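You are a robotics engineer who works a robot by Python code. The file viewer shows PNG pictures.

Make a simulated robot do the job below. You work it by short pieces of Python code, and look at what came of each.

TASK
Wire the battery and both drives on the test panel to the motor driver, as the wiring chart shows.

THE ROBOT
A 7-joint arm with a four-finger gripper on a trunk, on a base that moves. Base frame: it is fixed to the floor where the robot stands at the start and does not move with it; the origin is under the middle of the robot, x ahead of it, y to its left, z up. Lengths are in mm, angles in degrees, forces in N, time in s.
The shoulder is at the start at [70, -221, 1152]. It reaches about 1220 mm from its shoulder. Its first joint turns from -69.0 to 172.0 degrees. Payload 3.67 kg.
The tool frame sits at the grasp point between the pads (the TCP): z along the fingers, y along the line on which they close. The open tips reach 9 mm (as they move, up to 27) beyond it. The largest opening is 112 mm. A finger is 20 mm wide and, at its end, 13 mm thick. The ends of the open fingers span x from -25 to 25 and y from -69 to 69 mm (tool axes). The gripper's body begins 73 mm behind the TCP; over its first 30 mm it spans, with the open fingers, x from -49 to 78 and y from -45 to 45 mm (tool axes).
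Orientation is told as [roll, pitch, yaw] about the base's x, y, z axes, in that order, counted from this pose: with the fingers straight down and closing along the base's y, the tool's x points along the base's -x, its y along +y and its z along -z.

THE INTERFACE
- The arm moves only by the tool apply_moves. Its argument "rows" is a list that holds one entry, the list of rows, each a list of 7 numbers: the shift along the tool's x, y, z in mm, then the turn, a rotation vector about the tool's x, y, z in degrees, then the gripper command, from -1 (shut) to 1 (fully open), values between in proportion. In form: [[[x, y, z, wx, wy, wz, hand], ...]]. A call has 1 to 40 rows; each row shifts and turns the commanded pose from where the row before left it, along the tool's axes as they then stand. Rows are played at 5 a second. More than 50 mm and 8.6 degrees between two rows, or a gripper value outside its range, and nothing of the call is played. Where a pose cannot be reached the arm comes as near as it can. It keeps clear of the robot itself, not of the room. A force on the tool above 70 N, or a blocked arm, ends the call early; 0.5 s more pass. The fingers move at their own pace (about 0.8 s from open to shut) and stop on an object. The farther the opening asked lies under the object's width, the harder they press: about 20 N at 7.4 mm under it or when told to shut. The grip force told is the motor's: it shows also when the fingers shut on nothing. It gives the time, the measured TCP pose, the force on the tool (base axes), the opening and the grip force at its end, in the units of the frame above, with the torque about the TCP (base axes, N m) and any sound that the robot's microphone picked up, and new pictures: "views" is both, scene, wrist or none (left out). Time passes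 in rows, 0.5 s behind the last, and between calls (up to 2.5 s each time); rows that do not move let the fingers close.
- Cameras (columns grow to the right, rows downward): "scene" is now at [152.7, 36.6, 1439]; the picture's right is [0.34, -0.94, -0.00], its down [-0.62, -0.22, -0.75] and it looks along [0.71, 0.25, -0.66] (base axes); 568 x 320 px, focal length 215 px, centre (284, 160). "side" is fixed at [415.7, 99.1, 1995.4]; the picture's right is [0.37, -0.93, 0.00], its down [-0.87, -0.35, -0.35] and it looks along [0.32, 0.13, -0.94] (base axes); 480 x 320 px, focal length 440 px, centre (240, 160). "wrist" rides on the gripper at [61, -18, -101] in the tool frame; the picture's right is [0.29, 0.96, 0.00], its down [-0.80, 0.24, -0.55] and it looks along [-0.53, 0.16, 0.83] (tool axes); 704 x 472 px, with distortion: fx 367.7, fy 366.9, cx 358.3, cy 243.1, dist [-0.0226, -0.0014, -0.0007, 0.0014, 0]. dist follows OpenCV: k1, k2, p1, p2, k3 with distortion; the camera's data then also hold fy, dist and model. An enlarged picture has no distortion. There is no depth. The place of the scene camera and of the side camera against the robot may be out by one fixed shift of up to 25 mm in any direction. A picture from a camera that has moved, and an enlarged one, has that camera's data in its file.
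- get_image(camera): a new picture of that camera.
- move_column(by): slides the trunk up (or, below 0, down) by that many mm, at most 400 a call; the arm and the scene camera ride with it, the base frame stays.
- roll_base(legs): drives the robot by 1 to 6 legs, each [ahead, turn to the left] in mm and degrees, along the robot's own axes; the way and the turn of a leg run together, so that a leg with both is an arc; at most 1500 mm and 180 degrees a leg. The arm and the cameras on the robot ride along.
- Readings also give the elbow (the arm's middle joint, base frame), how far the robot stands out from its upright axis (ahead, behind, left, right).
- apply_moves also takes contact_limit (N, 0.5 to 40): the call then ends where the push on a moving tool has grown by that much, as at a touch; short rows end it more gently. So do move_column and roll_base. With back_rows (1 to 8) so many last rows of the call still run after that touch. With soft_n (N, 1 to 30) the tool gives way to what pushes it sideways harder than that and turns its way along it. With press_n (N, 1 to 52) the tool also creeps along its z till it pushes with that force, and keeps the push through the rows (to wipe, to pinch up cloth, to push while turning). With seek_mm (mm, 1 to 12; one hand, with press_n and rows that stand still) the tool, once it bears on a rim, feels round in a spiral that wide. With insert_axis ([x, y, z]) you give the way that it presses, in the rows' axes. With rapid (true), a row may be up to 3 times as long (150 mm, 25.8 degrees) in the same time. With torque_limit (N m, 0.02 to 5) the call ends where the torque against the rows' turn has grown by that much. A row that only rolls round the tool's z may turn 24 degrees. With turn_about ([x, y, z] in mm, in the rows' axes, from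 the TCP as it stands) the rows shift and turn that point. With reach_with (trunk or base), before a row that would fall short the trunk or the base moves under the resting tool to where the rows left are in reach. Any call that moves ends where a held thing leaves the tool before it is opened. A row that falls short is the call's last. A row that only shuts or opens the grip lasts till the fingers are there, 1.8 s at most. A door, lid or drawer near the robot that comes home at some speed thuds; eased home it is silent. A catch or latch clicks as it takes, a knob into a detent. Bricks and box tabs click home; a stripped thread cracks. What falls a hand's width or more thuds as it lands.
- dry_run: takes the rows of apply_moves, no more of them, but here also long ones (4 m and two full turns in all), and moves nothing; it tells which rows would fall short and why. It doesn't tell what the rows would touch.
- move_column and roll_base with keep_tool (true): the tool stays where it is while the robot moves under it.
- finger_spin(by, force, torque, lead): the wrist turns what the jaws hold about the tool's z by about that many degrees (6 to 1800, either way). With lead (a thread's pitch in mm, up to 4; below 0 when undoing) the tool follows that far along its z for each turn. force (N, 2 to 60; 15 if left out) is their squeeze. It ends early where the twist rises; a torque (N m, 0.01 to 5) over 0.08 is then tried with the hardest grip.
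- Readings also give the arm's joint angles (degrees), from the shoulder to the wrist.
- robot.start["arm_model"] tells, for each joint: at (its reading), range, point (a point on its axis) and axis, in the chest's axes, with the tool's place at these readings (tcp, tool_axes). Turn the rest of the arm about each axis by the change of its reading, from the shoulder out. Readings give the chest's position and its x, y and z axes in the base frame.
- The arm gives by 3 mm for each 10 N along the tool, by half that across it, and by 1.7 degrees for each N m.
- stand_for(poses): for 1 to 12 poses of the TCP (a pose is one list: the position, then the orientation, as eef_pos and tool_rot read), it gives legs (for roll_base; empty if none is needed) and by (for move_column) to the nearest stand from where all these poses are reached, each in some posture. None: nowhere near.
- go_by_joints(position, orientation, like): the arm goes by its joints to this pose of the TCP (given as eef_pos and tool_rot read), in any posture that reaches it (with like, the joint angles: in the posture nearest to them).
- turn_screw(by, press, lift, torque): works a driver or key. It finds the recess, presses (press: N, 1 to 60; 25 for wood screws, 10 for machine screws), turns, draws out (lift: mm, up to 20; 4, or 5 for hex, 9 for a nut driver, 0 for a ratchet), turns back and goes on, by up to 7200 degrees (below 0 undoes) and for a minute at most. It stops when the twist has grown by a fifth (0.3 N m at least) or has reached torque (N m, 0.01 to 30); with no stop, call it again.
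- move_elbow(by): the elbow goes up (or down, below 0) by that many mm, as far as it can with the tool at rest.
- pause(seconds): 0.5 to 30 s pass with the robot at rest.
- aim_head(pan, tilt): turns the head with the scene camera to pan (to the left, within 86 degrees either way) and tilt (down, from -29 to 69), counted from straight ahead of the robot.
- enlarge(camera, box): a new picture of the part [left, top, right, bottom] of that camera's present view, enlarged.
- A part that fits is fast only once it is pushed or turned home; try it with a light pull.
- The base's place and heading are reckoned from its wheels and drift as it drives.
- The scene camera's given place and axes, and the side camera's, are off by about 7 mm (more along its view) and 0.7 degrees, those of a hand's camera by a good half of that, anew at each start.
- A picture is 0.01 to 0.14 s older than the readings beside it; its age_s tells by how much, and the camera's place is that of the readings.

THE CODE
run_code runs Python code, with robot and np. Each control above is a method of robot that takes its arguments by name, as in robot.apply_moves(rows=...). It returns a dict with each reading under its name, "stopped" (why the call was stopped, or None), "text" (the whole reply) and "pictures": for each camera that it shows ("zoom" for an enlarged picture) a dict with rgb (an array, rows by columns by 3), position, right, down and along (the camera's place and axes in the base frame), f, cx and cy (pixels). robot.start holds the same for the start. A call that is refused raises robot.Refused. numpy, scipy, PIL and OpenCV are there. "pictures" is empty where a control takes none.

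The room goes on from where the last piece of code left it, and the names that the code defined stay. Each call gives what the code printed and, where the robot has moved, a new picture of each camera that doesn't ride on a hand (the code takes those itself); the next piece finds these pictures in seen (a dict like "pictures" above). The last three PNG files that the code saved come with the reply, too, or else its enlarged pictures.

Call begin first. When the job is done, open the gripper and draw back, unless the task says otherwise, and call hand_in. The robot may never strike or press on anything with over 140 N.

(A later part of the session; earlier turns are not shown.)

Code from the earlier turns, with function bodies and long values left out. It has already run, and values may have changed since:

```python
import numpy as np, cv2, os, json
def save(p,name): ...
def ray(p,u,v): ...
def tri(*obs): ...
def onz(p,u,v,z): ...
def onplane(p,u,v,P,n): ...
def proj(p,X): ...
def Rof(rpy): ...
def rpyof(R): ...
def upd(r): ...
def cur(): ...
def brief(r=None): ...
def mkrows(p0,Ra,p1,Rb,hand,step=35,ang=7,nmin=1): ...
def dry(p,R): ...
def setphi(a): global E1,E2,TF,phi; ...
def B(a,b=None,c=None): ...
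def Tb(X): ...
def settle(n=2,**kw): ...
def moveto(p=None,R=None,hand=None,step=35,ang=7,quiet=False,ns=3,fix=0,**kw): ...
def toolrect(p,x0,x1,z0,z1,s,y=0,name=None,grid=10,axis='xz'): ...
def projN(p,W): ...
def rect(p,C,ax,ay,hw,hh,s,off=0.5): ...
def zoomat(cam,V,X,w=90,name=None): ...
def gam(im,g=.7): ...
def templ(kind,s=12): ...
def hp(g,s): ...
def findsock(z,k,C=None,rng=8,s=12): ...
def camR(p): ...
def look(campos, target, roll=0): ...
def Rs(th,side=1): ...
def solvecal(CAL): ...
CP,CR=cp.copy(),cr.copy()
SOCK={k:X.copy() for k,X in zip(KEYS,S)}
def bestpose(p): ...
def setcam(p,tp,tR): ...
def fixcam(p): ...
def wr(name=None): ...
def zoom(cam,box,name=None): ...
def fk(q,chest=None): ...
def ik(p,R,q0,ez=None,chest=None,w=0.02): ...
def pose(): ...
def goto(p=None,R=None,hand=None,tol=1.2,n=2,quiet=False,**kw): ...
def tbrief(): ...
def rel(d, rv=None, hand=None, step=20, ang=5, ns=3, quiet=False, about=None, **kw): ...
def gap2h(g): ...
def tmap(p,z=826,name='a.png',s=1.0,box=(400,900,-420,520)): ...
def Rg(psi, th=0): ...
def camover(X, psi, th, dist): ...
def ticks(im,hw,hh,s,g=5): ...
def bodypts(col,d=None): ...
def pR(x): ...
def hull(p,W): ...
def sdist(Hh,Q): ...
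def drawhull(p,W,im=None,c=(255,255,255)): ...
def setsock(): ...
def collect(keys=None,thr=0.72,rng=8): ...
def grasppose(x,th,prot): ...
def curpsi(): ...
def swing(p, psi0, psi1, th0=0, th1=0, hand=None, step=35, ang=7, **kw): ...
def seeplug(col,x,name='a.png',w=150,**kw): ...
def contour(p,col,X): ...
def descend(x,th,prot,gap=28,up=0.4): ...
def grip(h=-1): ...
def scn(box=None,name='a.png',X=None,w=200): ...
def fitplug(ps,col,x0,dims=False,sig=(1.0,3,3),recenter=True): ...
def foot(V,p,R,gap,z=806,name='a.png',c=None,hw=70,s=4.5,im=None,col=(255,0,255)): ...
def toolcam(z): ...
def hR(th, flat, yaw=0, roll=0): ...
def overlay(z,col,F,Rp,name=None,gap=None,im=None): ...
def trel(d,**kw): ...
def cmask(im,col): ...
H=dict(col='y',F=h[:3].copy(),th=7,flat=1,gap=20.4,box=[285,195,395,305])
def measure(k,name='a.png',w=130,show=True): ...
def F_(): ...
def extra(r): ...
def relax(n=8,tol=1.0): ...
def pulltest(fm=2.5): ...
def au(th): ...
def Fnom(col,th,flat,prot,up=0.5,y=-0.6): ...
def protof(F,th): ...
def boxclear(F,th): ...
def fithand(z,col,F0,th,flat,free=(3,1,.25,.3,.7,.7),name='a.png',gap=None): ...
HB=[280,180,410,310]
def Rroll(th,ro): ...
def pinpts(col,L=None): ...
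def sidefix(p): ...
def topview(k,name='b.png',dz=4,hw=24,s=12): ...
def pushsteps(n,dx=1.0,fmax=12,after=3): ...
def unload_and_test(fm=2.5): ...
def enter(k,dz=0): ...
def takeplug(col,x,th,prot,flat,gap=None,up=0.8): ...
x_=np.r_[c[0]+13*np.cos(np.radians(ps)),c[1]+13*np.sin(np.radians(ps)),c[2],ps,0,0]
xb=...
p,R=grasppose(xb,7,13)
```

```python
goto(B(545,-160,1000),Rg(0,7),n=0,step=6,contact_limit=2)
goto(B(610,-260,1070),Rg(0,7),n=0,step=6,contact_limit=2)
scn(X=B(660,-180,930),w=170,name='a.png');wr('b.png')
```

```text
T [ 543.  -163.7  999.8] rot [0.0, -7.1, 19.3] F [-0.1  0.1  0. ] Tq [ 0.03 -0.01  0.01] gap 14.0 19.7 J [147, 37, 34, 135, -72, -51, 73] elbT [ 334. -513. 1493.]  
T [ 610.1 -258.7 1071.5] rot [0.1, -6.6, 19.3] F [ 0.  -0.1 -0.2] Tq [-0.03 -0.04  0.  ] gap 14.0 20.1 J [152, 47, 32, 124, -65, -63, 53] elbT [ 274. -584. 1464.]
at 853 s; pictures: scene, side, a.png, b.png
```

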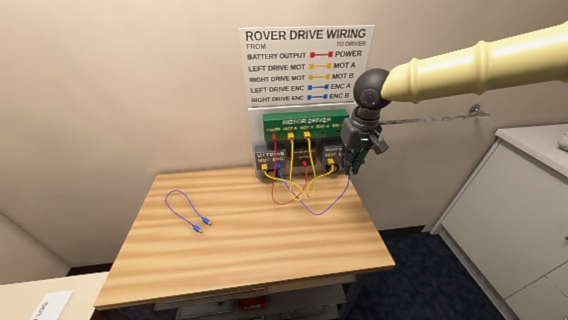

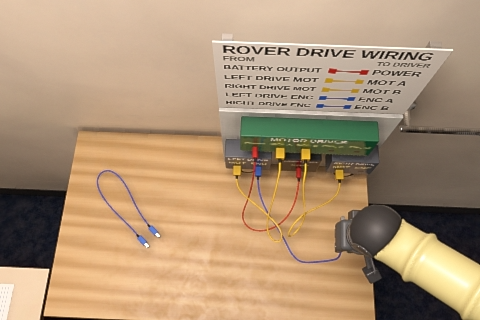

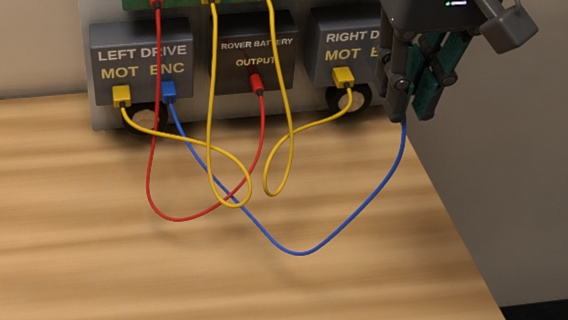

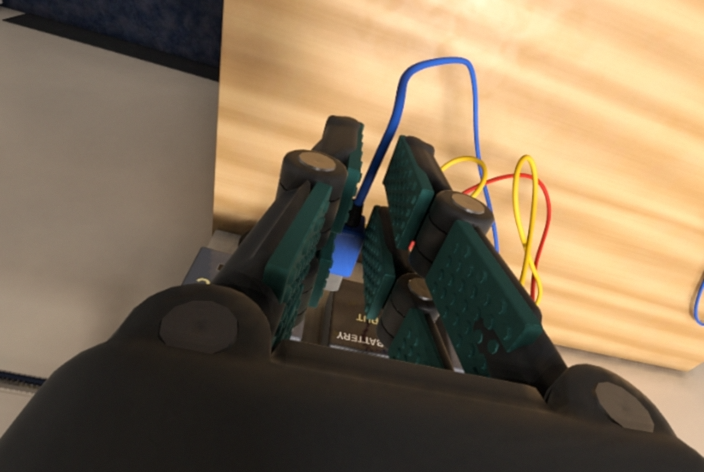

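```python
p=SOCK['ENCA']-75*E1-Rs(7)@H['F'];print(dry(p,Rs(7)))
goto(p+B(-40,-10,20),Rroll(7,45),n=0,step=8,ang=3)
goto(p,Rs(7),n=0,step=8,ang=3)
p0=Tb(pose()[0]);tg=Tb(SOCK['ENCA']-42*E1-Rs(7)@H['F']);rel(tg-p0,step=4,contact_limit=3)
o,s_=measure('ENCA','b.png')
rel([o[0]-14,o[1]*.5,o[2]*.6],step=3,contact_limit=3);o,s_=measure('ENCA','a.png',w=110);topview('ENCA','c.png');
```

```text
every row is in reach
T [ 671.8 -269.  1066.1] rot [45.1, -5.1, 14.9] F [-0.1  0.2 -0.4] Tq [-0.01  0.04 -0.01] gap 14.0 19.8 J [135, 67, 44, 113, -39, -50, 24] elbT [ 252. -690. 1293.]  
T [ 709.9 -259.7 1046.3] rot [89.9, 0.1, 12.6] F [-0.1  0.1  0. ] Tq [ 0.02 -0.02  0.04] gap 14.0 19.4 J [101, 71, 64, 104, 12, -52, -20] elbT [ 274. -700. 1176.]  
T [ 742.9 -258.9 1043.7] rot [90.0, 0.1, 12.6] F [-0.2 -0.1  0. ] Tq [ 0.01 -0.01 -0.01] gap 14.0 19.9 J [100, 67, 64, 99, 14, -54, -20] elbT [ 303. -688. 1179.]  
ENCA: gap 29.20 de2 -0.65 dz 1.32 score 0.92 map [ 0.6 -1.1] yaw 0.24 pitch -0.24 roll 0.06
T [ 757.3 -261.1 1043.7] rot [90.0, 0.2, 12.8] F [ 0.4  0.  -0.2] Tq [-0.    0.02  0.  ] gap 14.0 19.8 J [100, 66, 65, 97, 14, -55, -20] elbT [ 316. -683. 1180.]  
ENCA: gap 15.00 de2 0.13 dz 1.30 score 0.78 map [-0.4 -0.3] yaw 0.27 pitch -0.31 roll -0.10
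at 866 s; pictures: scene, side, b.png, a.png, c.png
```

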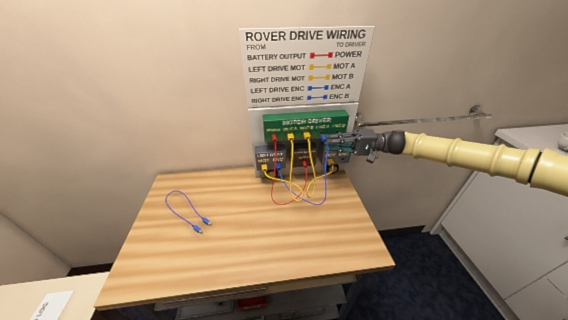

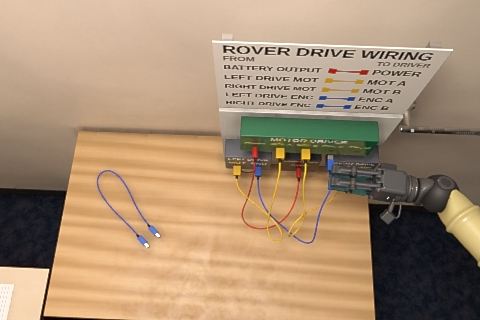

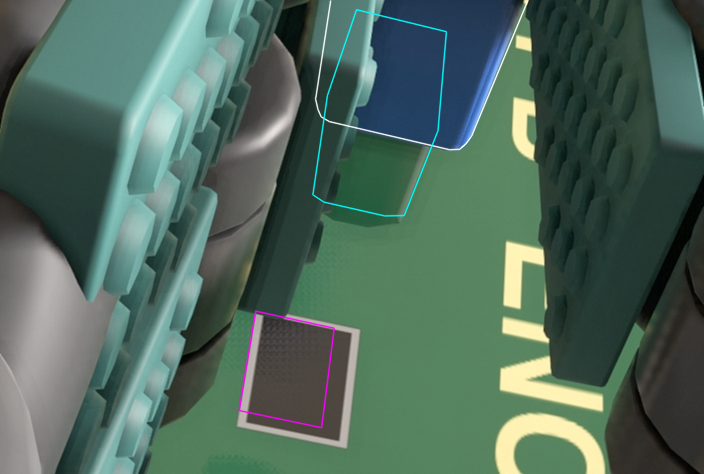

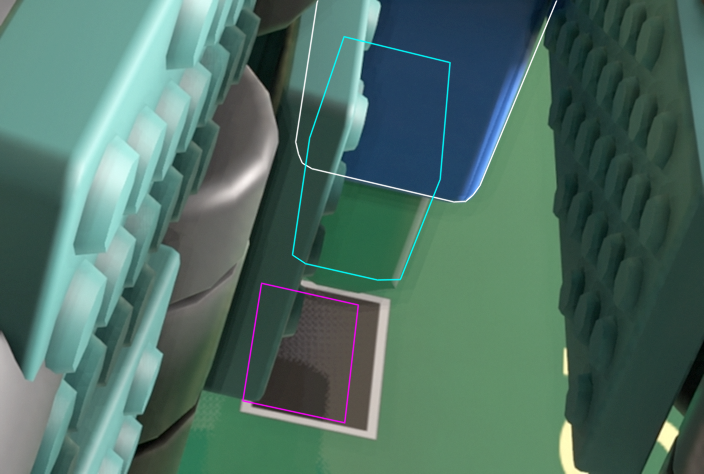

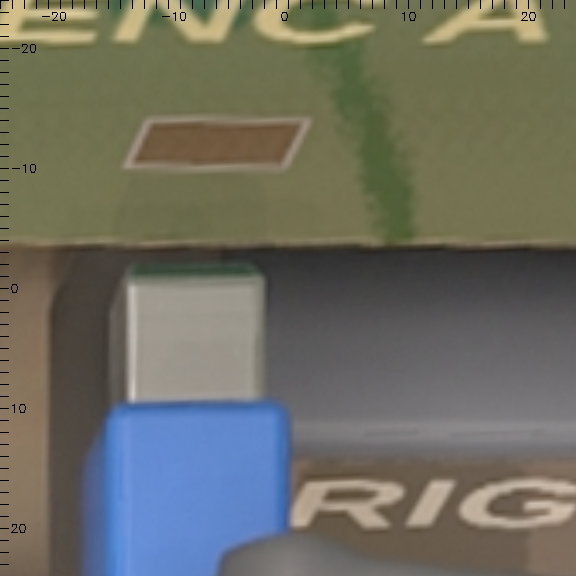

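```python
d=H['F']-CP;H['F']=H['F']+d/np.linalg.norm(d)*3.0
rel([7.5,-1.9,1.2],step=2,contact_limit=3);o,s_=measure('ENCA','a.png',w=100);topview('ENCA','c.png');
```

```text
T [ 765.6 -262.1 1046.4] rot [90.0, 0.3, 12.7] F [ 0.1 -0.  -0.4] Tq [0.04 0.02 0.01] gap 14.0 19.6 J [100, 65, 65, 96, 14, -55, -20] elbT [ 322. -679. 1183.]  
ENCA: gap 4.73 de2 -1.19 dz -0.98 score 0.40 map [-1. -0.] yaw 0.27 pitch -0.36 roll -0.08
at 868 s; pictures: scene, side, a.png, c.png
```

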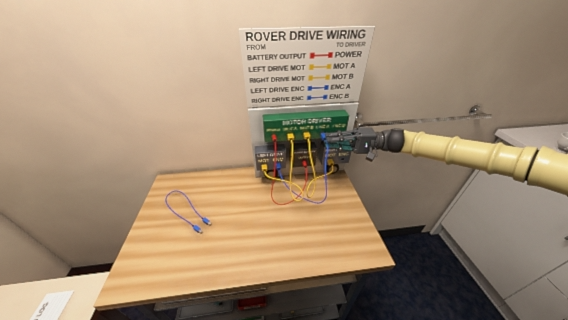

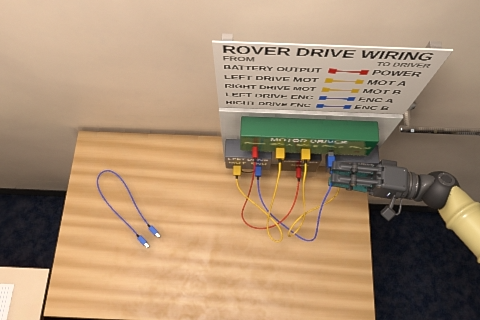

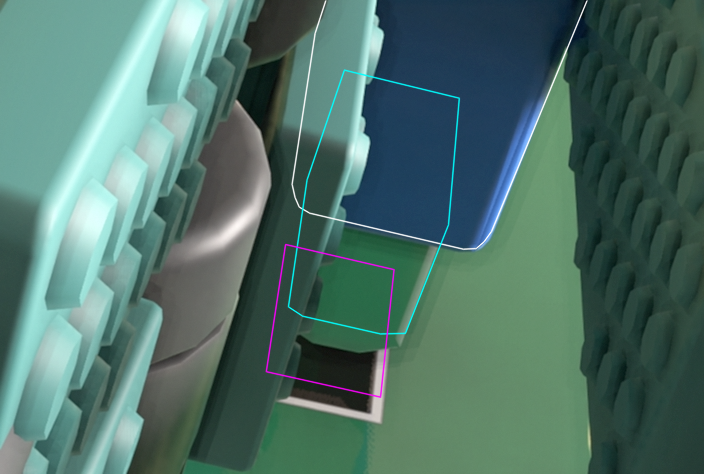

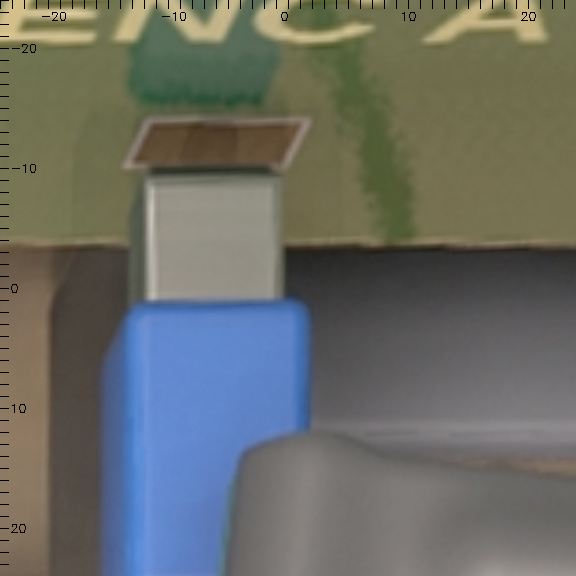

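```python
rel([1,-1.0,-0.7],quiet=True);topview('ENCA','c.png')
g=enter('ENCA')
if g<-1.6:
    hd=pushsteps(19,fmax=15,after=5)
topview('ENCA','b.png');
```

```text
T [ 771.1 -263.  1046. ] rot [89.9, 0.4, 12.7] F [-0.3 -0.3 -2.1] Tq [-0.03  0.1   0.  ] gap 14.0 20.0 J [100, 65, 65, 95, 14, -56, -20] elbT [ 325. -677. 1179.] STOP stopped in row 10: the force on the tool changed by as much as was asked; the commanded pose now lies on the row's line, as far along as the tool got 
0 pos [ 772.3 -262.7 1044.4] F [-2.1 -0.1 -0.1] Tq [ 0.02 -0.05  0.04] gap 14.0 []
1 pos [ 771.3 -263.2 1044.7] F [-1.9 -0.2 -0.9] Tq [-0.04  0.06  0.04] gap 14.0 []
2 pos [ 773.  -263.  1045.2] F [-4.1 -0.1 -2. ] Tq [-0.04  0.08  0.07] gap 14.0 []
3 pos [ 774.9 -263.3 1044.8] F [-2.9  1.1 -0.8] Tq [-0.02  0.04  0.11] gap 14.0 []
ENCA: gap -4.51 de2 0.40 dz -0.07 score 0.34 map [ 0.  -0.6] yaw 0.52 pitch -0.24 roll 0.04
0 pos [ 775.3 -263.2 1044.8] F [-3.6 -0.4 -0.2] Tq [-0.03 -0.03  0.09] gap 14.0 []
1 pos [ 775.6 -262.3 1045. ] F [-5.1 -1.6 -0.1] Tq [0.   0.01 0.  ] gap 14.0 []
2 pos [ 775.9 -262.6 1044.7] F [-6.2 -0.8 -0.3] Tq [-0.02 -0.02  0.08] gap 14.0 []
3 pos [ 777.8 -262.8 1045.1] F [-9.4 -1.6 -0.6] Tq [-0.03  0.03  0.12] gap 14.0 []
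4 pos [ 777.8 -263.3 1045.1] F [-11.3  -1.1  -0.6] Tq [-0.02  0.05  0.23] gap 14.0 []
5 pos [ 778.  -264.2 1045.4] F [-11.    0.3  -0.5] Tq [-0.05  0.05  0.32] gap 14.0 []
6 pos [ 780.5 -262.5 1045.5] F [-9.  -0.2  0.5] Tq [ 0.02 -0.07  0.22] gap 14.0 []
7 pos [ 780.5 -262.5 1045.5] F [-8.5 -0.   1. ] Tq [ 0.04 -0.03  0.21] gap 14.0 []
8 pos [ 782.1 -263.6 1044.5] F [-9.   0.4  1.2] Tq [ 0.03 -0.09  0.19] gap 14.0 ['heard: snap']
9 pos [ 782.  -264.1 1044.9] F [-10.4  -0.6  -0.6] Tq [-0.    0.02  0.18] gap 14.0 []
10 pos [ 782.2 -263.9 1045.1] F [-14.3  -0.2  -1.1] Tq [-0.01  0.05  0.26] gap 14.0 []
11 pos [ 781.4 -264.  1045. ] F [-18.1  -0.   -0. ] Tq [0.02 0.   0.32] gap 14.0 []
at 885 s; pictures: scene, side, c.png, a.png, b.png
```

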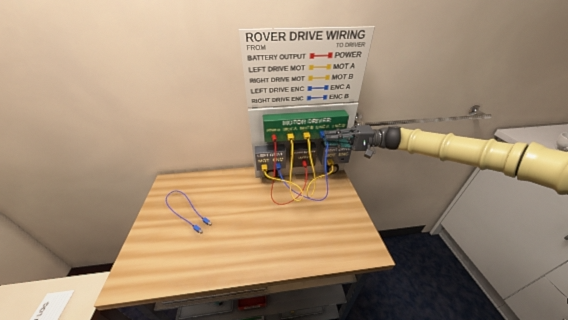

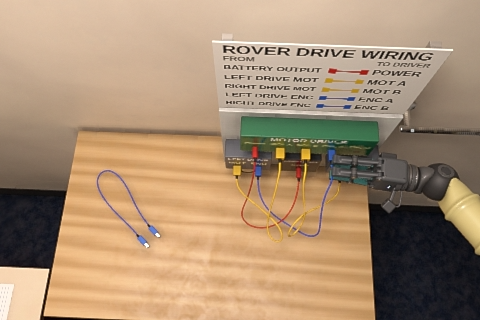

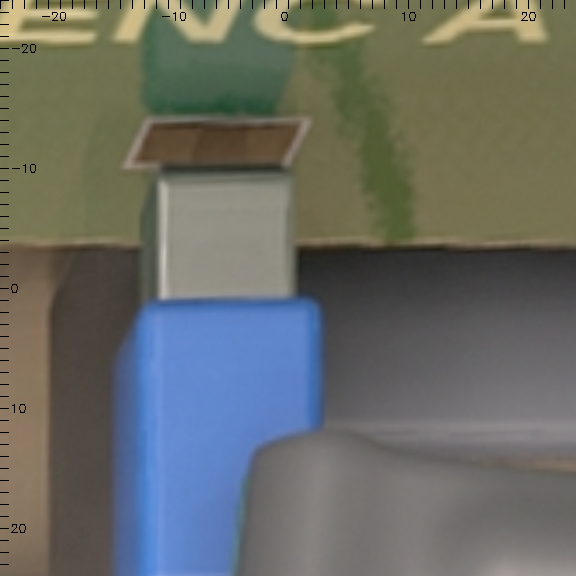

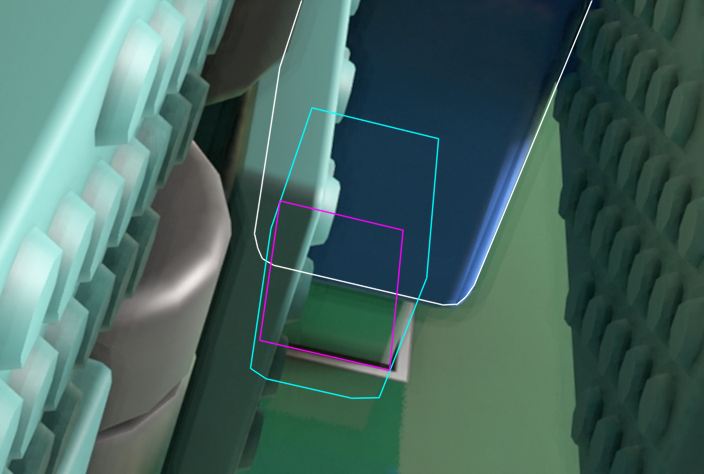

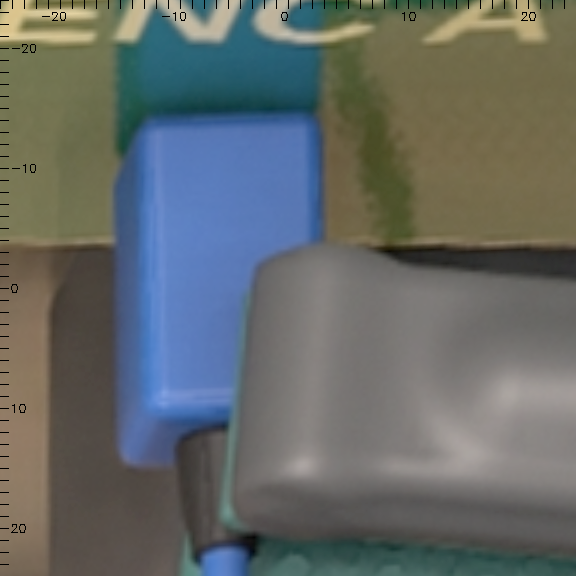

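```python
unload_and_test()
grip(gap2h(27));trel([3,0,-35],step=3,contact_limit=4)
rel([-40,-40,50],step=8);topview('ENCA','a.png')
goto(B(600,-220,1140),Rg(0,0),n=0,step=15,ang=5)
goto(B(570,120,1080),Rg(35,0),n=0,step=20,hand=gap2h(80))
cen=B(650,210,810);p,R=camover(cen,42,0,240);goto(p,R,n=0);V=wr('b.png')
```

```text
pull [ 5.1  2.2 -0.4] moved [-0.1  1.3  0.3]
T [ 780.6 -264.1 1045.2] rot [90.0, 0.2, 12.7] F [ 0.6  0.1 -0.3] Tq [ 0.01 -0.01 -0.01] gap 27.3 0.0 J [100, 64, 64, 93, 15, -56, -20] elbT [ 333. -669. 1183.]  
T [ 772.2 -298.7 1044.5] rot [90.0, 0.2, 12.7] F [-0.4  0.1  0.3] Tq [ 0.   -0.02  0.01] gap 27.3 0.1 J [101, 66, 64, 93, 14, -59, -19] elbT [ 315. -683. 1181.]  
T [ 733.9 -336.8 1093.2] rot [90.0, 0.2, 12.7] F [-0.4 -0.5  0.3] Tq [ 0.03  0.03 -0.01] gap 27.3 0.0 J [107, 72, 63, 96, 10, -61, -13] elbT [ 261. -705. 1193.]  
T [ 601.8 -219.6 1140.7] rot [0.2, -0.2, 19.3] F [-0.1  0.1 -0.1] Tq [ 0.    0.01 -0.02] gap 27.3 0.0 J [148, 47, 45, 119, -57, -76, 54] elbT [ 296. -577. 1456.]  
T [ 565.7  118.9 1081.3] rot [0.1, 0.5, 54.4] F [ 0.  -0.   0.1] Tq [-0.03 -0.04 -0.02] gap 80.2 0.0 J [132, 14, 63, 112, -54, -66, 45] elbT [ 461. -315. 1484.]  
T [623.1 175.1 918.3] rot [0.2, 0.0, 61.7] F [ 0.4  0.3 -0.9] Tq [-0.01  0.01 -0.01] gap 80.2 0.1 J [119, 4, 57, 103, -64, -57, 40] elbT [ 536. -225. 1390.]
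at 912 s; pictures: scene, side, a.png, b.png
```

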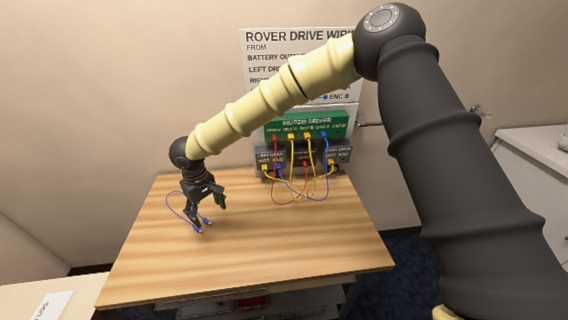

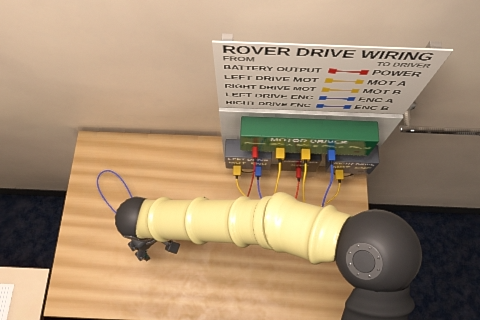

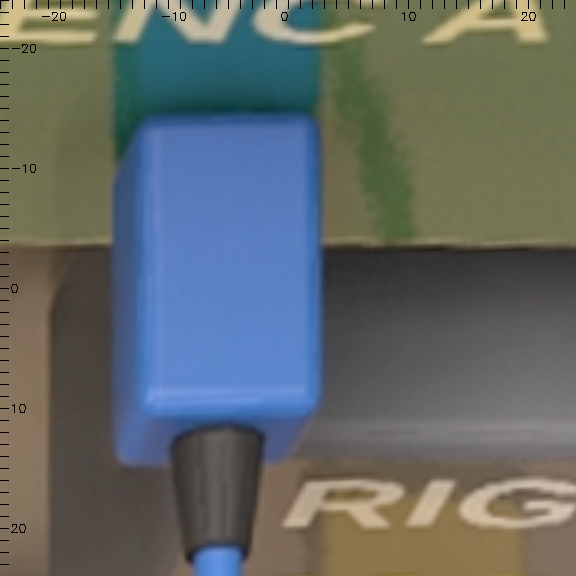

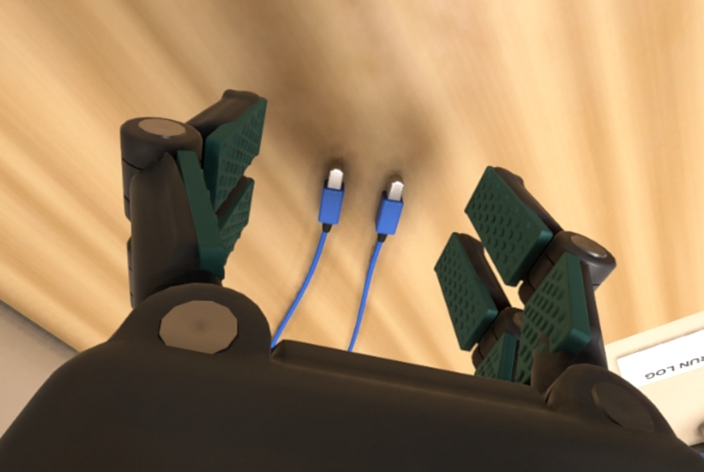

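```python
X=Tb(onz(V,331,207,812));xb=seeplug('b',np.r_[X+[-9,-9,0],-138,0,0],name='c.png')
c=Tb(B(xb[:3])-pR(xb)[:,0]*13);ps=xb[3]+180
x_=np.r_[c[0]+40*np.cos(np.radians(ps)),c[1]+40*np.sin(np.radians(ps)),c[2],ps,0,0]
p,R=grasppose(x_,0,0);foot(V,p,R,24,name='a.png')
goto(p+[0,0,50],R,n=0,hand=gap2h(24))
if descend(x_,0,0,gap=24,up=1.0):
    grip();rel([0,0,20],step=4);wr('b.png')
```

```text
plug [ 655.68  198.21  809.89 -132.64   -0.28    3.19] 10.5
T [675.1 218.4 873.5] rot [-0.3, 0.1, 66.9] F [ 0.5  0.3 -0.3] Tq [ 0.01 -0.01 -0.01] gap 24.5 0.0 J [113, 0, 57, 92, -64, -59, 31] elbT [ 557. -184. 1334.]  
T [675.  219.9 827.2] rot [0.1, 0.1, 66.7] F [ 0.1 -0.6  1.1] Tq [ 0.   -0.02  0.01] gap 24.5 0.1 J [110, -2, 54, 91, -66, -56, 32] elbT [ 565. -169. 1306.] STOP stopped in row 7: the force on the tool changed by as much as was asked; the commanded pose now lies on the row's line, as far along as the tool got 
at [-0.65  0.23  1.64] F [-0.2  -0.13  0.  ]
T [675.8 219.4 829.3] rot [0.2, 0.2, 66.7] F [ 0.   0.2 -0.1] Tq [-0.01 -0.04  0.02] gap 14.0 19.7 J [110, -2, 54, 91, -66, -56, 32] elbT [ 567. -170. 1308.]  
T [672.7 218.3 849.6] rot [0.2, 0.2, 66.7] F [-0.2  0.3 -0.1] Tq [-0.01 -0.01  0.01] gap 14.0 19.4 J [112, -1, 55, 92, -65, -56, 31] elbT [ 563. -175. 1317.]
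at 925 s; pictures: scene, side, c.png, a.png, b.png
```

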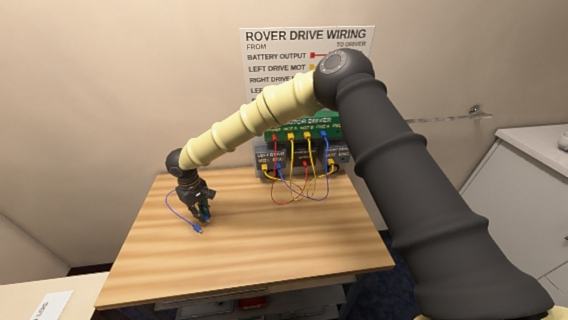

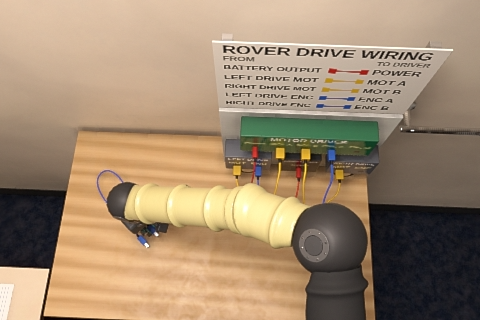

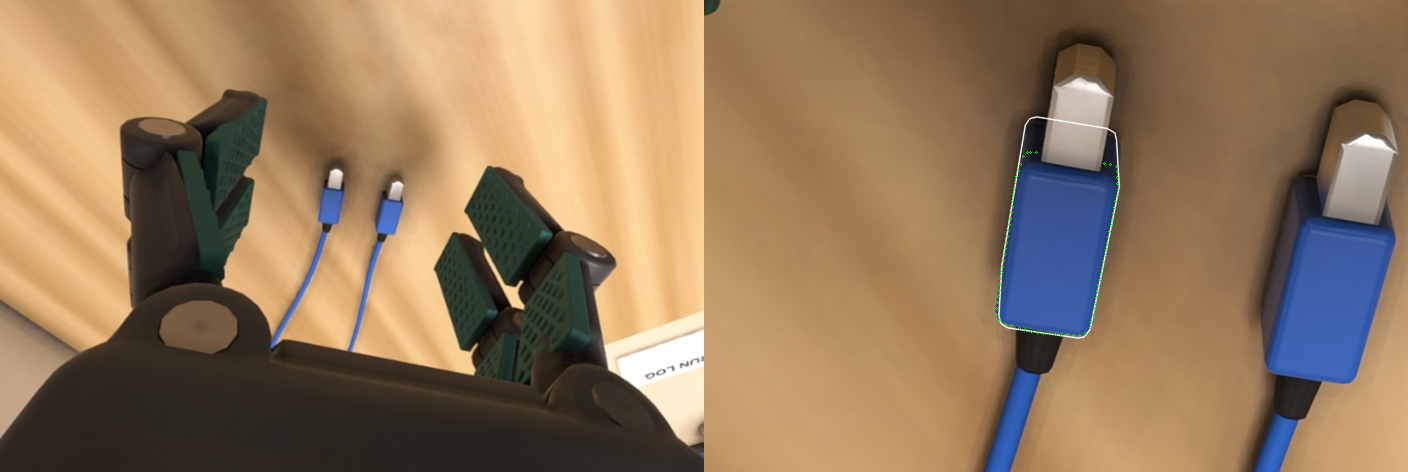

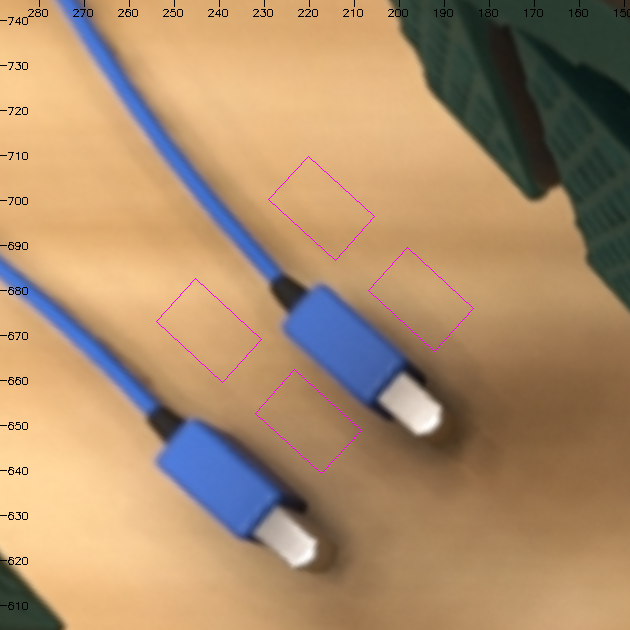

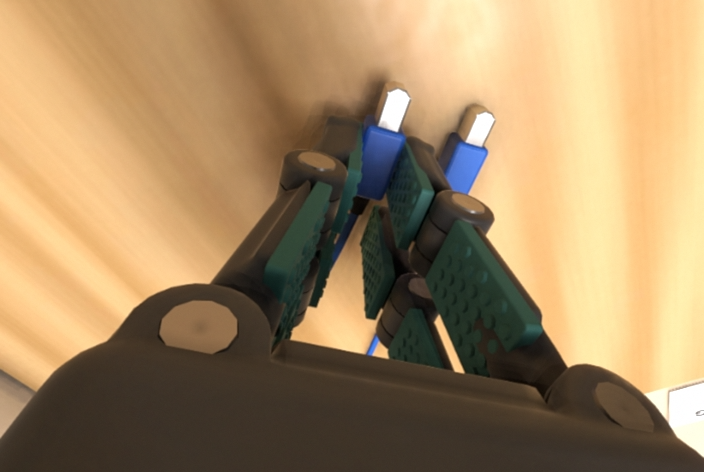

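```python
swing(B(570,110,865),47,60,step=8,ang=3,contact_limit=3)
swing(B(510,-80,865),60,85,step=8,ang=3,contact_limit=3)
swing(B(520,-270,860),85,115,step=8,ang=3,contact_limit=3)
rel([0,0,-24],step=3,contact_limit=3,quiet=True)
rel([0,0,-14],step=1,contact_limit=2,ns=0);rel([0,0,1.0],quiet=True);grip(gap2h(28));rel([0,0,90],step=8)
wr('a.png');scn(X=B(560,-60,830),w=260,name='b.png')
```

```text
T [571.9 112.  862.7] rot [0.2, -0.1, 79.3] F [-0.1  0.1 -0.2] Tq [-0.01  0.04  0.02] gap 14.0 19.8 J [118, 9, 52, 114, -73, -51, 30] elbT [ 539. -271. 1378.]  
T [508.8 -80.6 864.6] rot [-0.3, 0.2, 104.7] F [ 0.  -0.1 -0.1] Tq [ 0.04  0.01 -0.03] gap 14.0 20.1 J [125, 29, 42, 134, -85, -50, 5] elbT [ 472. -445. 1394.]  
T [ 523.6 -271.7  861.3] rot [0.0, -0.3, 134.2] F [ 0.1  0.2 -0.4] Tq [ 0.03  0.03 -0.04] gap 14.0 19.9 J [134, 52, 28, 134, -87, -55, -48] elbT [ 337. -623. 1355.]  
T [ 522.6 -270.2  829.3] rot [0.0, -0.3, 134.2] F [-0.3  0.   0.2] Tq [-0.    0.02 -0.02] gap 14.0 19.7 J [129, 51, 27, 133, -92, -52, -46] elbT [ 358. -615. 1345.] STOP stopped in row 10: the force on the tool changed by as much as was asked; the commanded pose now lies on the row's line, as far along as the tool got 
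T [ 522.2 -272.1  829.7] rot [0.0, -0.3, 134.2] F [ 0.   0.1 -0.1] Tq [-0.03 -0.01  0.02] gap 28.6 0.1 J [130, 51, 27, 133, -91, -52, -46] elbT [ 354. -617. 1342.]  
T [ 521.9 -270.6  917.6] rot [0.0, -0.3, 134.2] F [-0.1 -0.1  0.2] Tq [ 0.01  0.04 -0.01] gap 27.9 0.1 J [140, 54, 29, 135, -80, -59, -51] elbT [ 306. -627. 1380.]
at 959 s; pictures: scene, side, a.png, b.png
```

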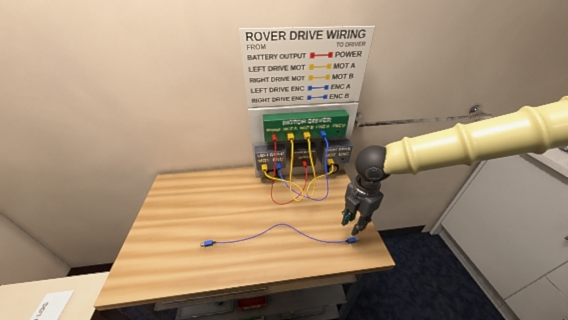

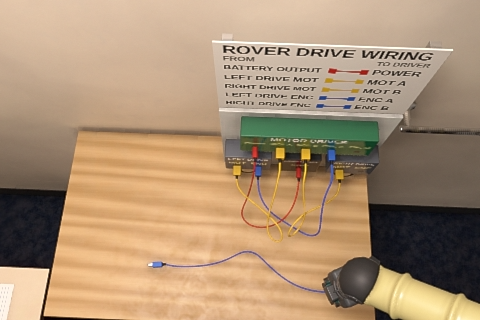

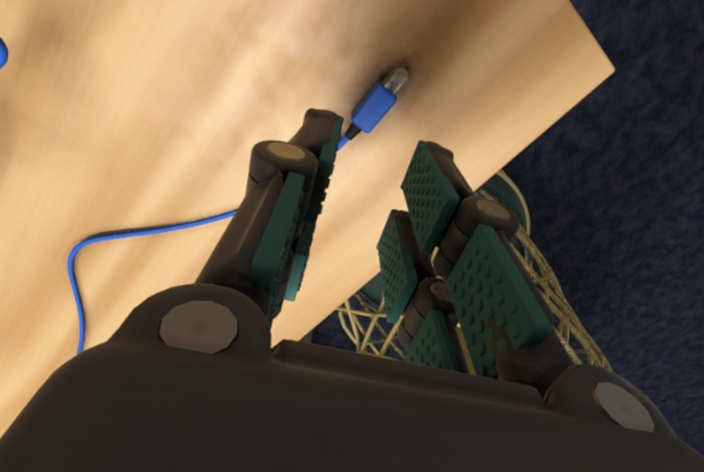

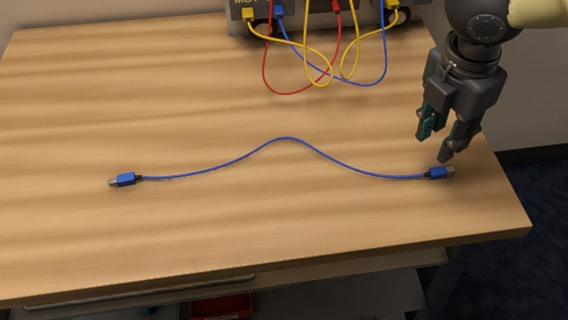

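```python
V=wr();X=Tb(onz(V,374,108,811));print(X)
xb=np.r_[X+[0,-13,0],-88,0,0];p,R=grasppose(xb,6,12)
swing(p+[0,0,85],115,-88,0,6,hand=gap2h(50))
xb=seeplug('b',xb,name='c.png');p,R=grasppose(xb,6,12);print(dry(p,R));goto(p+[0,0,45],R,n=0,hand=gap2h(24))
takeplug('b',xb,6,12,0,up=0.5)
```

```text
[ 523.15 -283.36  811.  ]
T [ 521.9 -257.4  916.4] rot [0.0, -6.1, -68.3] F [-0.2  0.1 -0.2] Tq [ 0.04 -0.01  0.02] gap 50.2 0.0 J [144, 38, 20, 135, -78, -50, 155] elbT [ 345. -526. 1476.]  
plug [ 523.52 -295.8   809.54  -87.66    0.     -0.52] 6.8
every row is in reach
T [ 520.2 -255.2  875.7] rot [-0.1, -6.1, -68.3] F [ 0.2  0.3 -0.4] Tq [ 0.04 -0.    0.01] gap 24.0 0.1 J [140, 36, 19, 135, -83, -46, 160] elbT [ 376. -511. 1457.]  
T [ 521.8 -258.1  829.3] rot [0.2, -6.2, -68.0] F [ 0.4 -0.3  1. ] Tq [0.05 0.02 0.03] gap 24.5 0.2 J [134, 35, 18, 134, -90, -43, 164] elbT [ 407. -503. 1432.] STOP stopped in row 7: the force on the tool changed by as much as was asked; the commanded pose now lies on the row's line, as far along as the tool got 
at [-0.17 -1.92  0.01] F [-0.29  0.38  0.96]
in hand [-34.23  -0.26  24.37] d [-3.02  0.34 -0.08  0.01  0.65  1.06] prot 9.0 box -3.2 cost 29.4
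in hand [-36.51  -0.67  24.58] d [-0.73 -0.07 -0.06  0.01  0.75  1.11] prot 11.3 box -0.9 cost 28.9
in hand [-36.55  -0.11  24.59] d [-0.69  0.49 -0.07  0.03  0.9   1.09] prot 11.3 box -0.9 cost 29.1
T [ 521.5 -254.5  830.2] rot [-0.3, -6.1, -67.9] F [ 0.1 -0.2  0.3] Tq [-0.01 -0.01  0.01] gap 14.0 19.4 J [134, 34, 19, 134, -89, -43, 164] elbT [ 409. -503. 1429.]
at 979 s; pictures: scene, side, c.png, a.png, b.png
```

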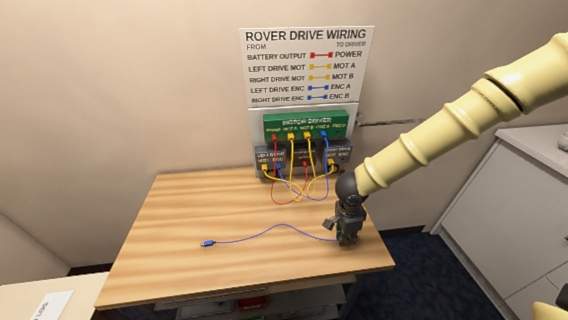

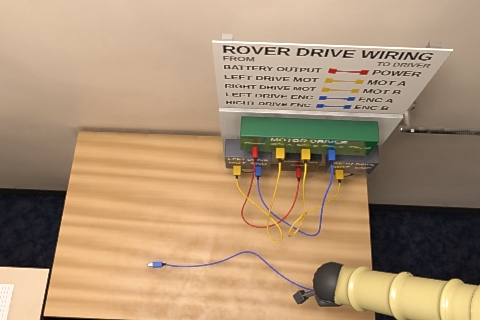

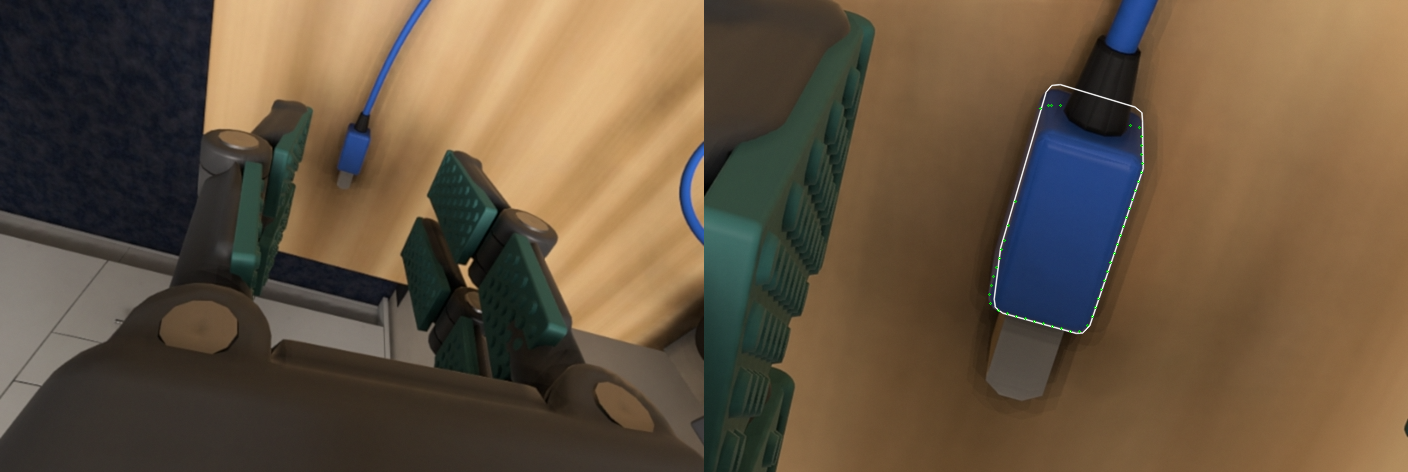

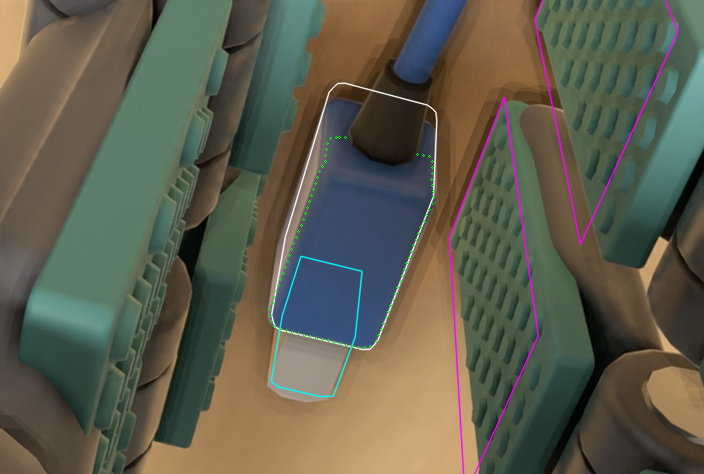

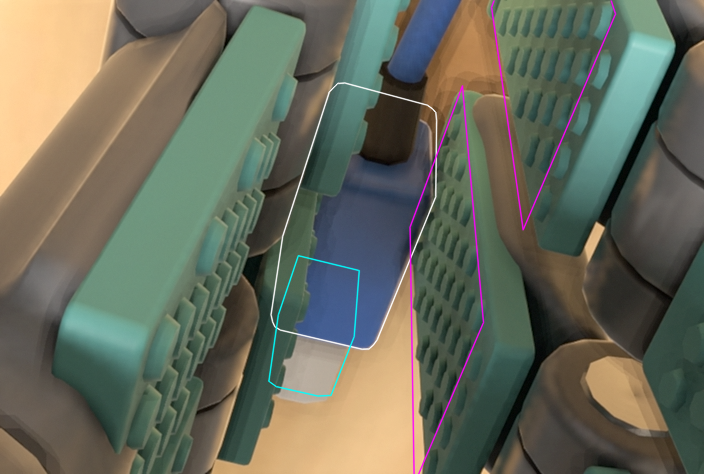

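```python
d=H['F']-CP;H['F']=H['F']+d/np.linalg.norm(d)*1.5
swing(B(560,-345,890),-88,-45,6,6,step=8,ang=3,contact_limit=3)
swing(B(680,-355,935),-45,0,6,6,step=8,ang=3,contact_limit=3)
p=SOCK['RENC']-75*E1-Rs(6)@H['F'];print(dry(p,Rs(6)))
goto(p+B(-10,0,15),Rroll(6,45),n=0,step=8,ang=3)
goto(p,Rs(6),n=0,step=8,ang=3)
p0=Tb(pose()[0]);tg=Tb(SOCK['RENC']-42*E1-Rs(6)@H['F']);rel(tg-p0,step=4,contact_limit=3)
o,s_=measure('RENC','b.png')
rel([o[0]-13,o[1]*.6,o[2]*.6],step=3,contact_limit=3);o,s_=measure('RENC','a.png',w=110);topview('RENC','c.png');
```

```text
T [ 558.6 -345.5  888.9] rot [0.3, -6.0, -25.5] F [-0.2 -0.1  0.1] Tq [ 0.01 -0.    0.02] gap 14.0 19.7 J [147, 46, 12, 131, -85, -47, 104] elbT [ 305. -594. 1436.]  
T [ 680.7 -354.   936.5] rot [0.0, -5.9, 19.3] F [ 0.1  0.3 -0.2] Tq [0.   0.   0.01] gap 14.0 19.9 J [140, 48, 23, 115, -73, -53, 44] elbT [ 327. -599. 1409.]  
every row is in reach
T [ 699.7 -364.1  924.3] rot [45.0, -4.5, 15.3] F [-0.   0.1  0.4] Tq [0.01 0.02 0.02] gap 14.0 20.1 J [123, 70, 40, 103, -36, -50, 5] elbT [ 259. -699. 1242.]  
T [ 711.9 -364.1  910.5] rot [90.2, 0.0, 13.6] F [0.1 0.3 0.3] Tq [-0.   -0.03  0.  ] gap 14.0 19.6 J [96, 70, 55, 91, 16, -67, -32] elbT [ 287. -694. 1145.]  
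T [ 743.  -364.1  910.2] rot [90.2, 0.0, 13.6] F [ 0.2  0.1 -0.2] Tq [-0.03 -0.02  0.01] gap 14.0 19.8 J [96, 66, 55, 87, 17, -69, -32] elbT [ 311. -683. 1143.]  
RENC: gap 30.16 de2 -1.31 dz -0.20 score 0.91 map [-1.1  0.4] yaw 0.15 pitch 0.01 roll -0.29
T [ 760.8 -365.2  911.2] rot [90.2, 0.0, 13.6] F [ 0.   0.2 -0.2] Tq [0.02 0.   0.01] gap 14.0 20.0 J [95, 64, 56, 84, 18, -70, -32] elbT [ 325. -674. 1142.]  
RENC: gap 11.65 de2 -0.64 dz -0.67 score 0.54 map [-0.9 -0.3] yaw 0.09 pitch 0.04 roll -0.21
at 1003 s; pictures: scene, side, b.png, a.png, c.png
```

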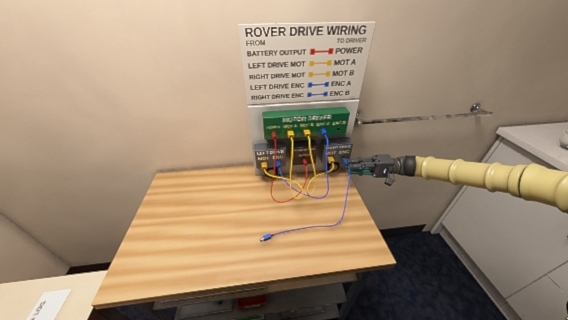

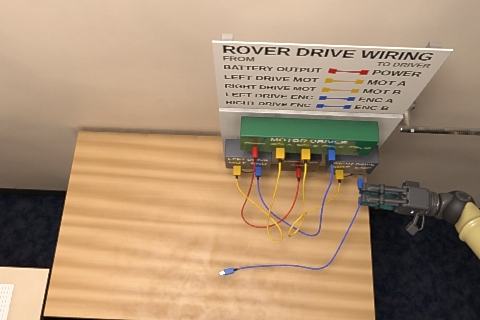

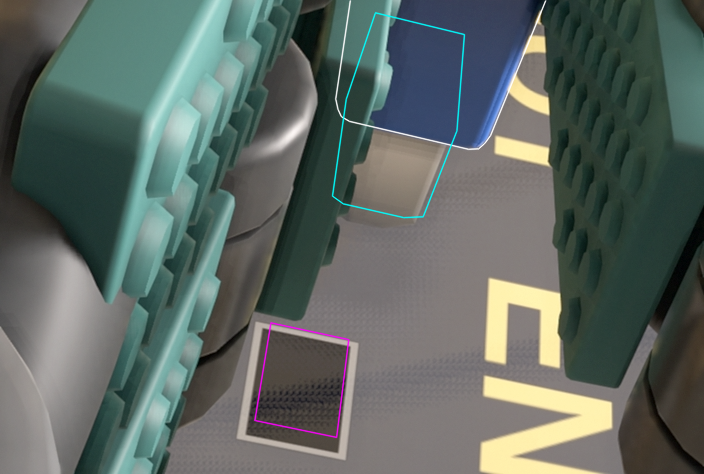

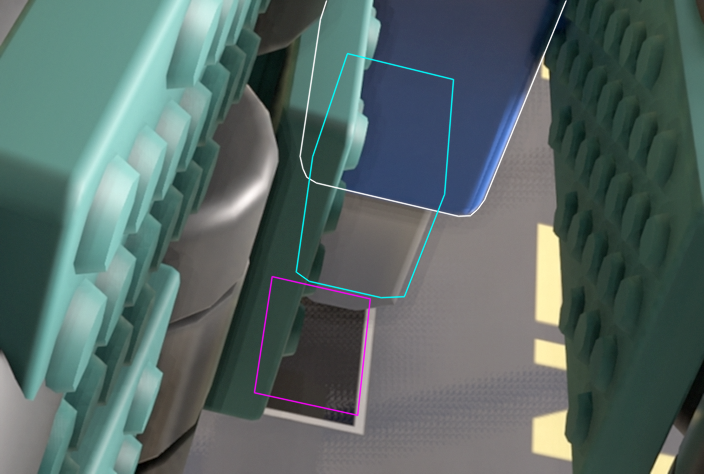

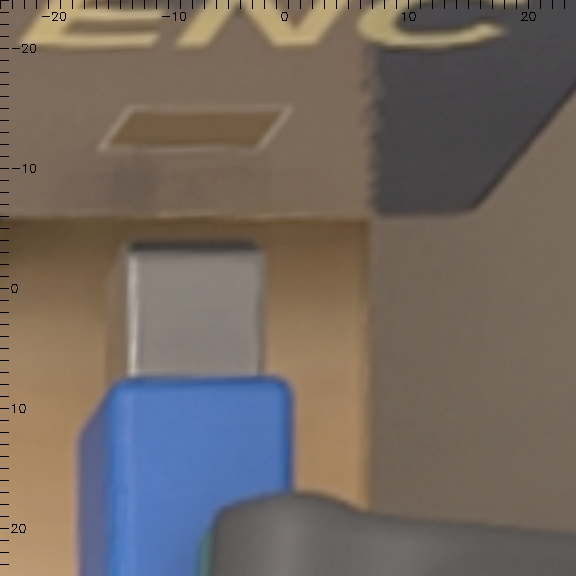

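```python
rel([7,-1.0,-0.45],step=2,contact_limit=3);o,s_=measure('RENC','a.png',w=100);topview('RENC','c.png');
```

```text
T [ 766.9 -366.3  910.4] rot [90.2, 0.0, 13.6] F [-0.1 -0.4 -0.1] Tq [ 0.03 -0.    0.03] gap 14.0 19.9 J [95, 64, 56, 83, 19, -70, -32] elbT [ 333. -674. 1142.]  
RENC: gap 6.47 de2 2.14 dz -0.04 score 0.42 map [ 0.7 -0.5] yaw 0.13 pitch -0.00 roll -0.30
at 1005 s; pictures: scene, side, a.png, c.png
```

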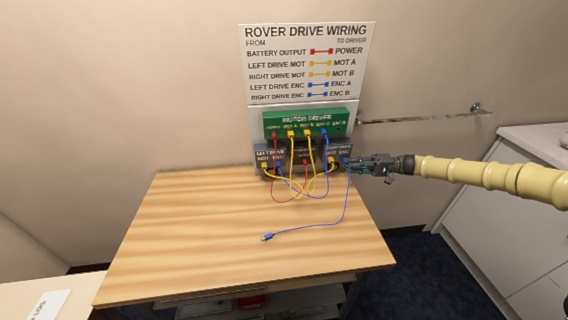

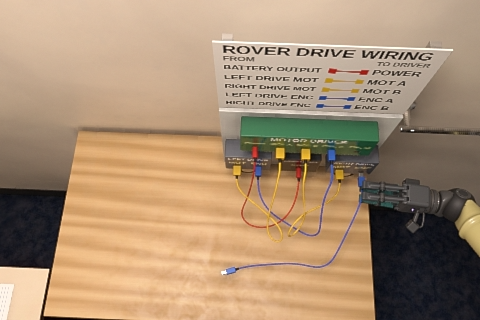

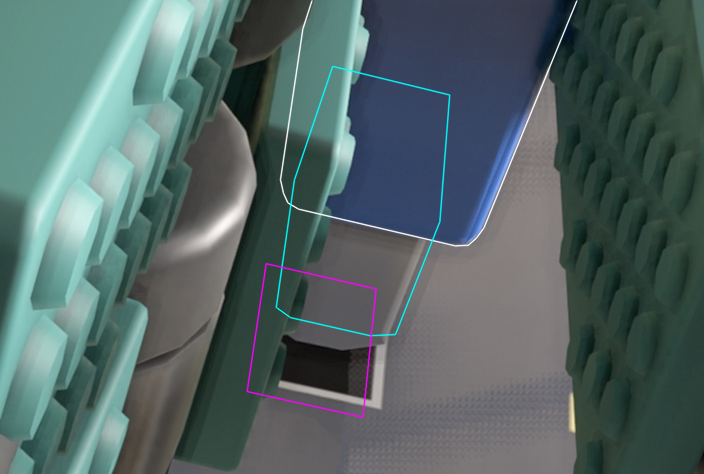

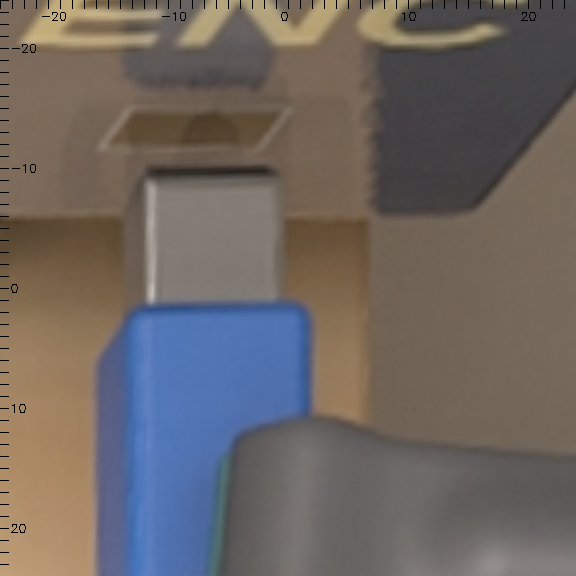

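```python
rel([1.5,0.5,0],quiet=True)
g=enter('RENC')
if g<-1.6:
    hd=pushsteps(19,fmax=15,after=5)
topview('RENC','b.png');
```

```text
T [ 774.6 -364.9  909.1] rot [90.5, -0.2, 13.8] F [-2.3 -0.7  3.2] Tq [ 0.05 -0.07 -0.01] gap 14.0 19.8 J [94, 63, 56, 82, 19, -71, -32] elbT [ 339. -669. 1142.] STOP stopped in row 9: the force on the tool changed by as much as was asked; the commanded pose now lies on the row's line, as far along as the tool got 
0 pos [ 775.3 -365.   909.8] F [-3.3 -0.4  1.6] Tq [ 0.06 -0.1   0.05] gap 14.0 []
1 pos [ 775.4 -365.3  910.6] F [-3.6  0.7 -0.4] Tq [0.02 0.02 0.08] gap 14.0 []
2 pos [ 775.7 -365.2  910.6] F [-4.2 -0.3 -0.2] Tq [-0.01  0.03  0.06] gap 14.0 []
3 pos [ 779.  -365.4  909.6] F [-2.6  0.1 -0.8] Tq [-0.05  0.02  0.05] gap 14.0 []
RENC: gap -5.90 de2 -0.72 dz -0.56 score 0.31 map [-1.8 -1.2] yaw 0.20 pitch -0.10 roll -0.26
0 pos [ 779.4 -365.4  909.6] F [-4.  -0.4 -1.1] Tq [-0.04  0.04  0.05] gap 14.0 []
1 pos [ 778.3 -364.9  910. ] F [-4.9  0.7 -1.4] Tq [-0.03  0.05  0.12] gap 14.0 []
2 pos [ 778.9 -364.8  910. ] F [-6.2 -0.3 -1.6] Tq [-0.05  0.03  0.13] gap 14.0 []
3 pos [ 779.5 -365.7  909.8] F [-7.9 -0.8 -1.6] Tq [0.01 0.06 0.14] gap 14.0 []
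4 pos [ 779.6 -365.7  909.8] F [-7.7 -1.1 -1.2] Tq [-0.04  0.06  0.14] gap 14.0 []
5 pos [ 779.5 -366.1  909.8] F [-9.5 -0.8  0.8] Tq [0.02 0.   0.21] gap 14.0 []
6 pos [ 780.6 -365.3  910. ] F [-11.5   1.1  -1.2] Tq [-0.05  0.09  0.32] gap 14.0 []
7 pos [ 783.4 -366.3  910.6] F [-8.9  0.4 -1.5] Tq [-0.05  0.04  0.22] gap 14.0 []
8 pos [ 783.5 -365.4  910.4] F [-9.   0.6  0.2] Tq [-0.01  0.    0.23] gap 14.0 ['heard: snap']
9 pos [ 784.8 -365.4  909.4] F [-10.4   0.4   0.1] Tq [ 0.03 -0.    0.22] gap 14.0 []
10 pos [ 784.8 -365.4  909.4] F [-11.3   0.5   0.3] Tq [0.   0.   0.23] gap 14.0 []
11 pos [ 785.1 -365.9  909.2] F [-14.3   0.4   0.3] Tq [-0.01 -0.04  0.29] gap 14.0 []
12 pos [ 784.9 -365.7  909.8] F [-17.9   0.5   0.6] Tq [ 0.02 -0.06  0.33] gap 14.0 []
at 1023 s; pictures: scene, side, a.png, b.png
```

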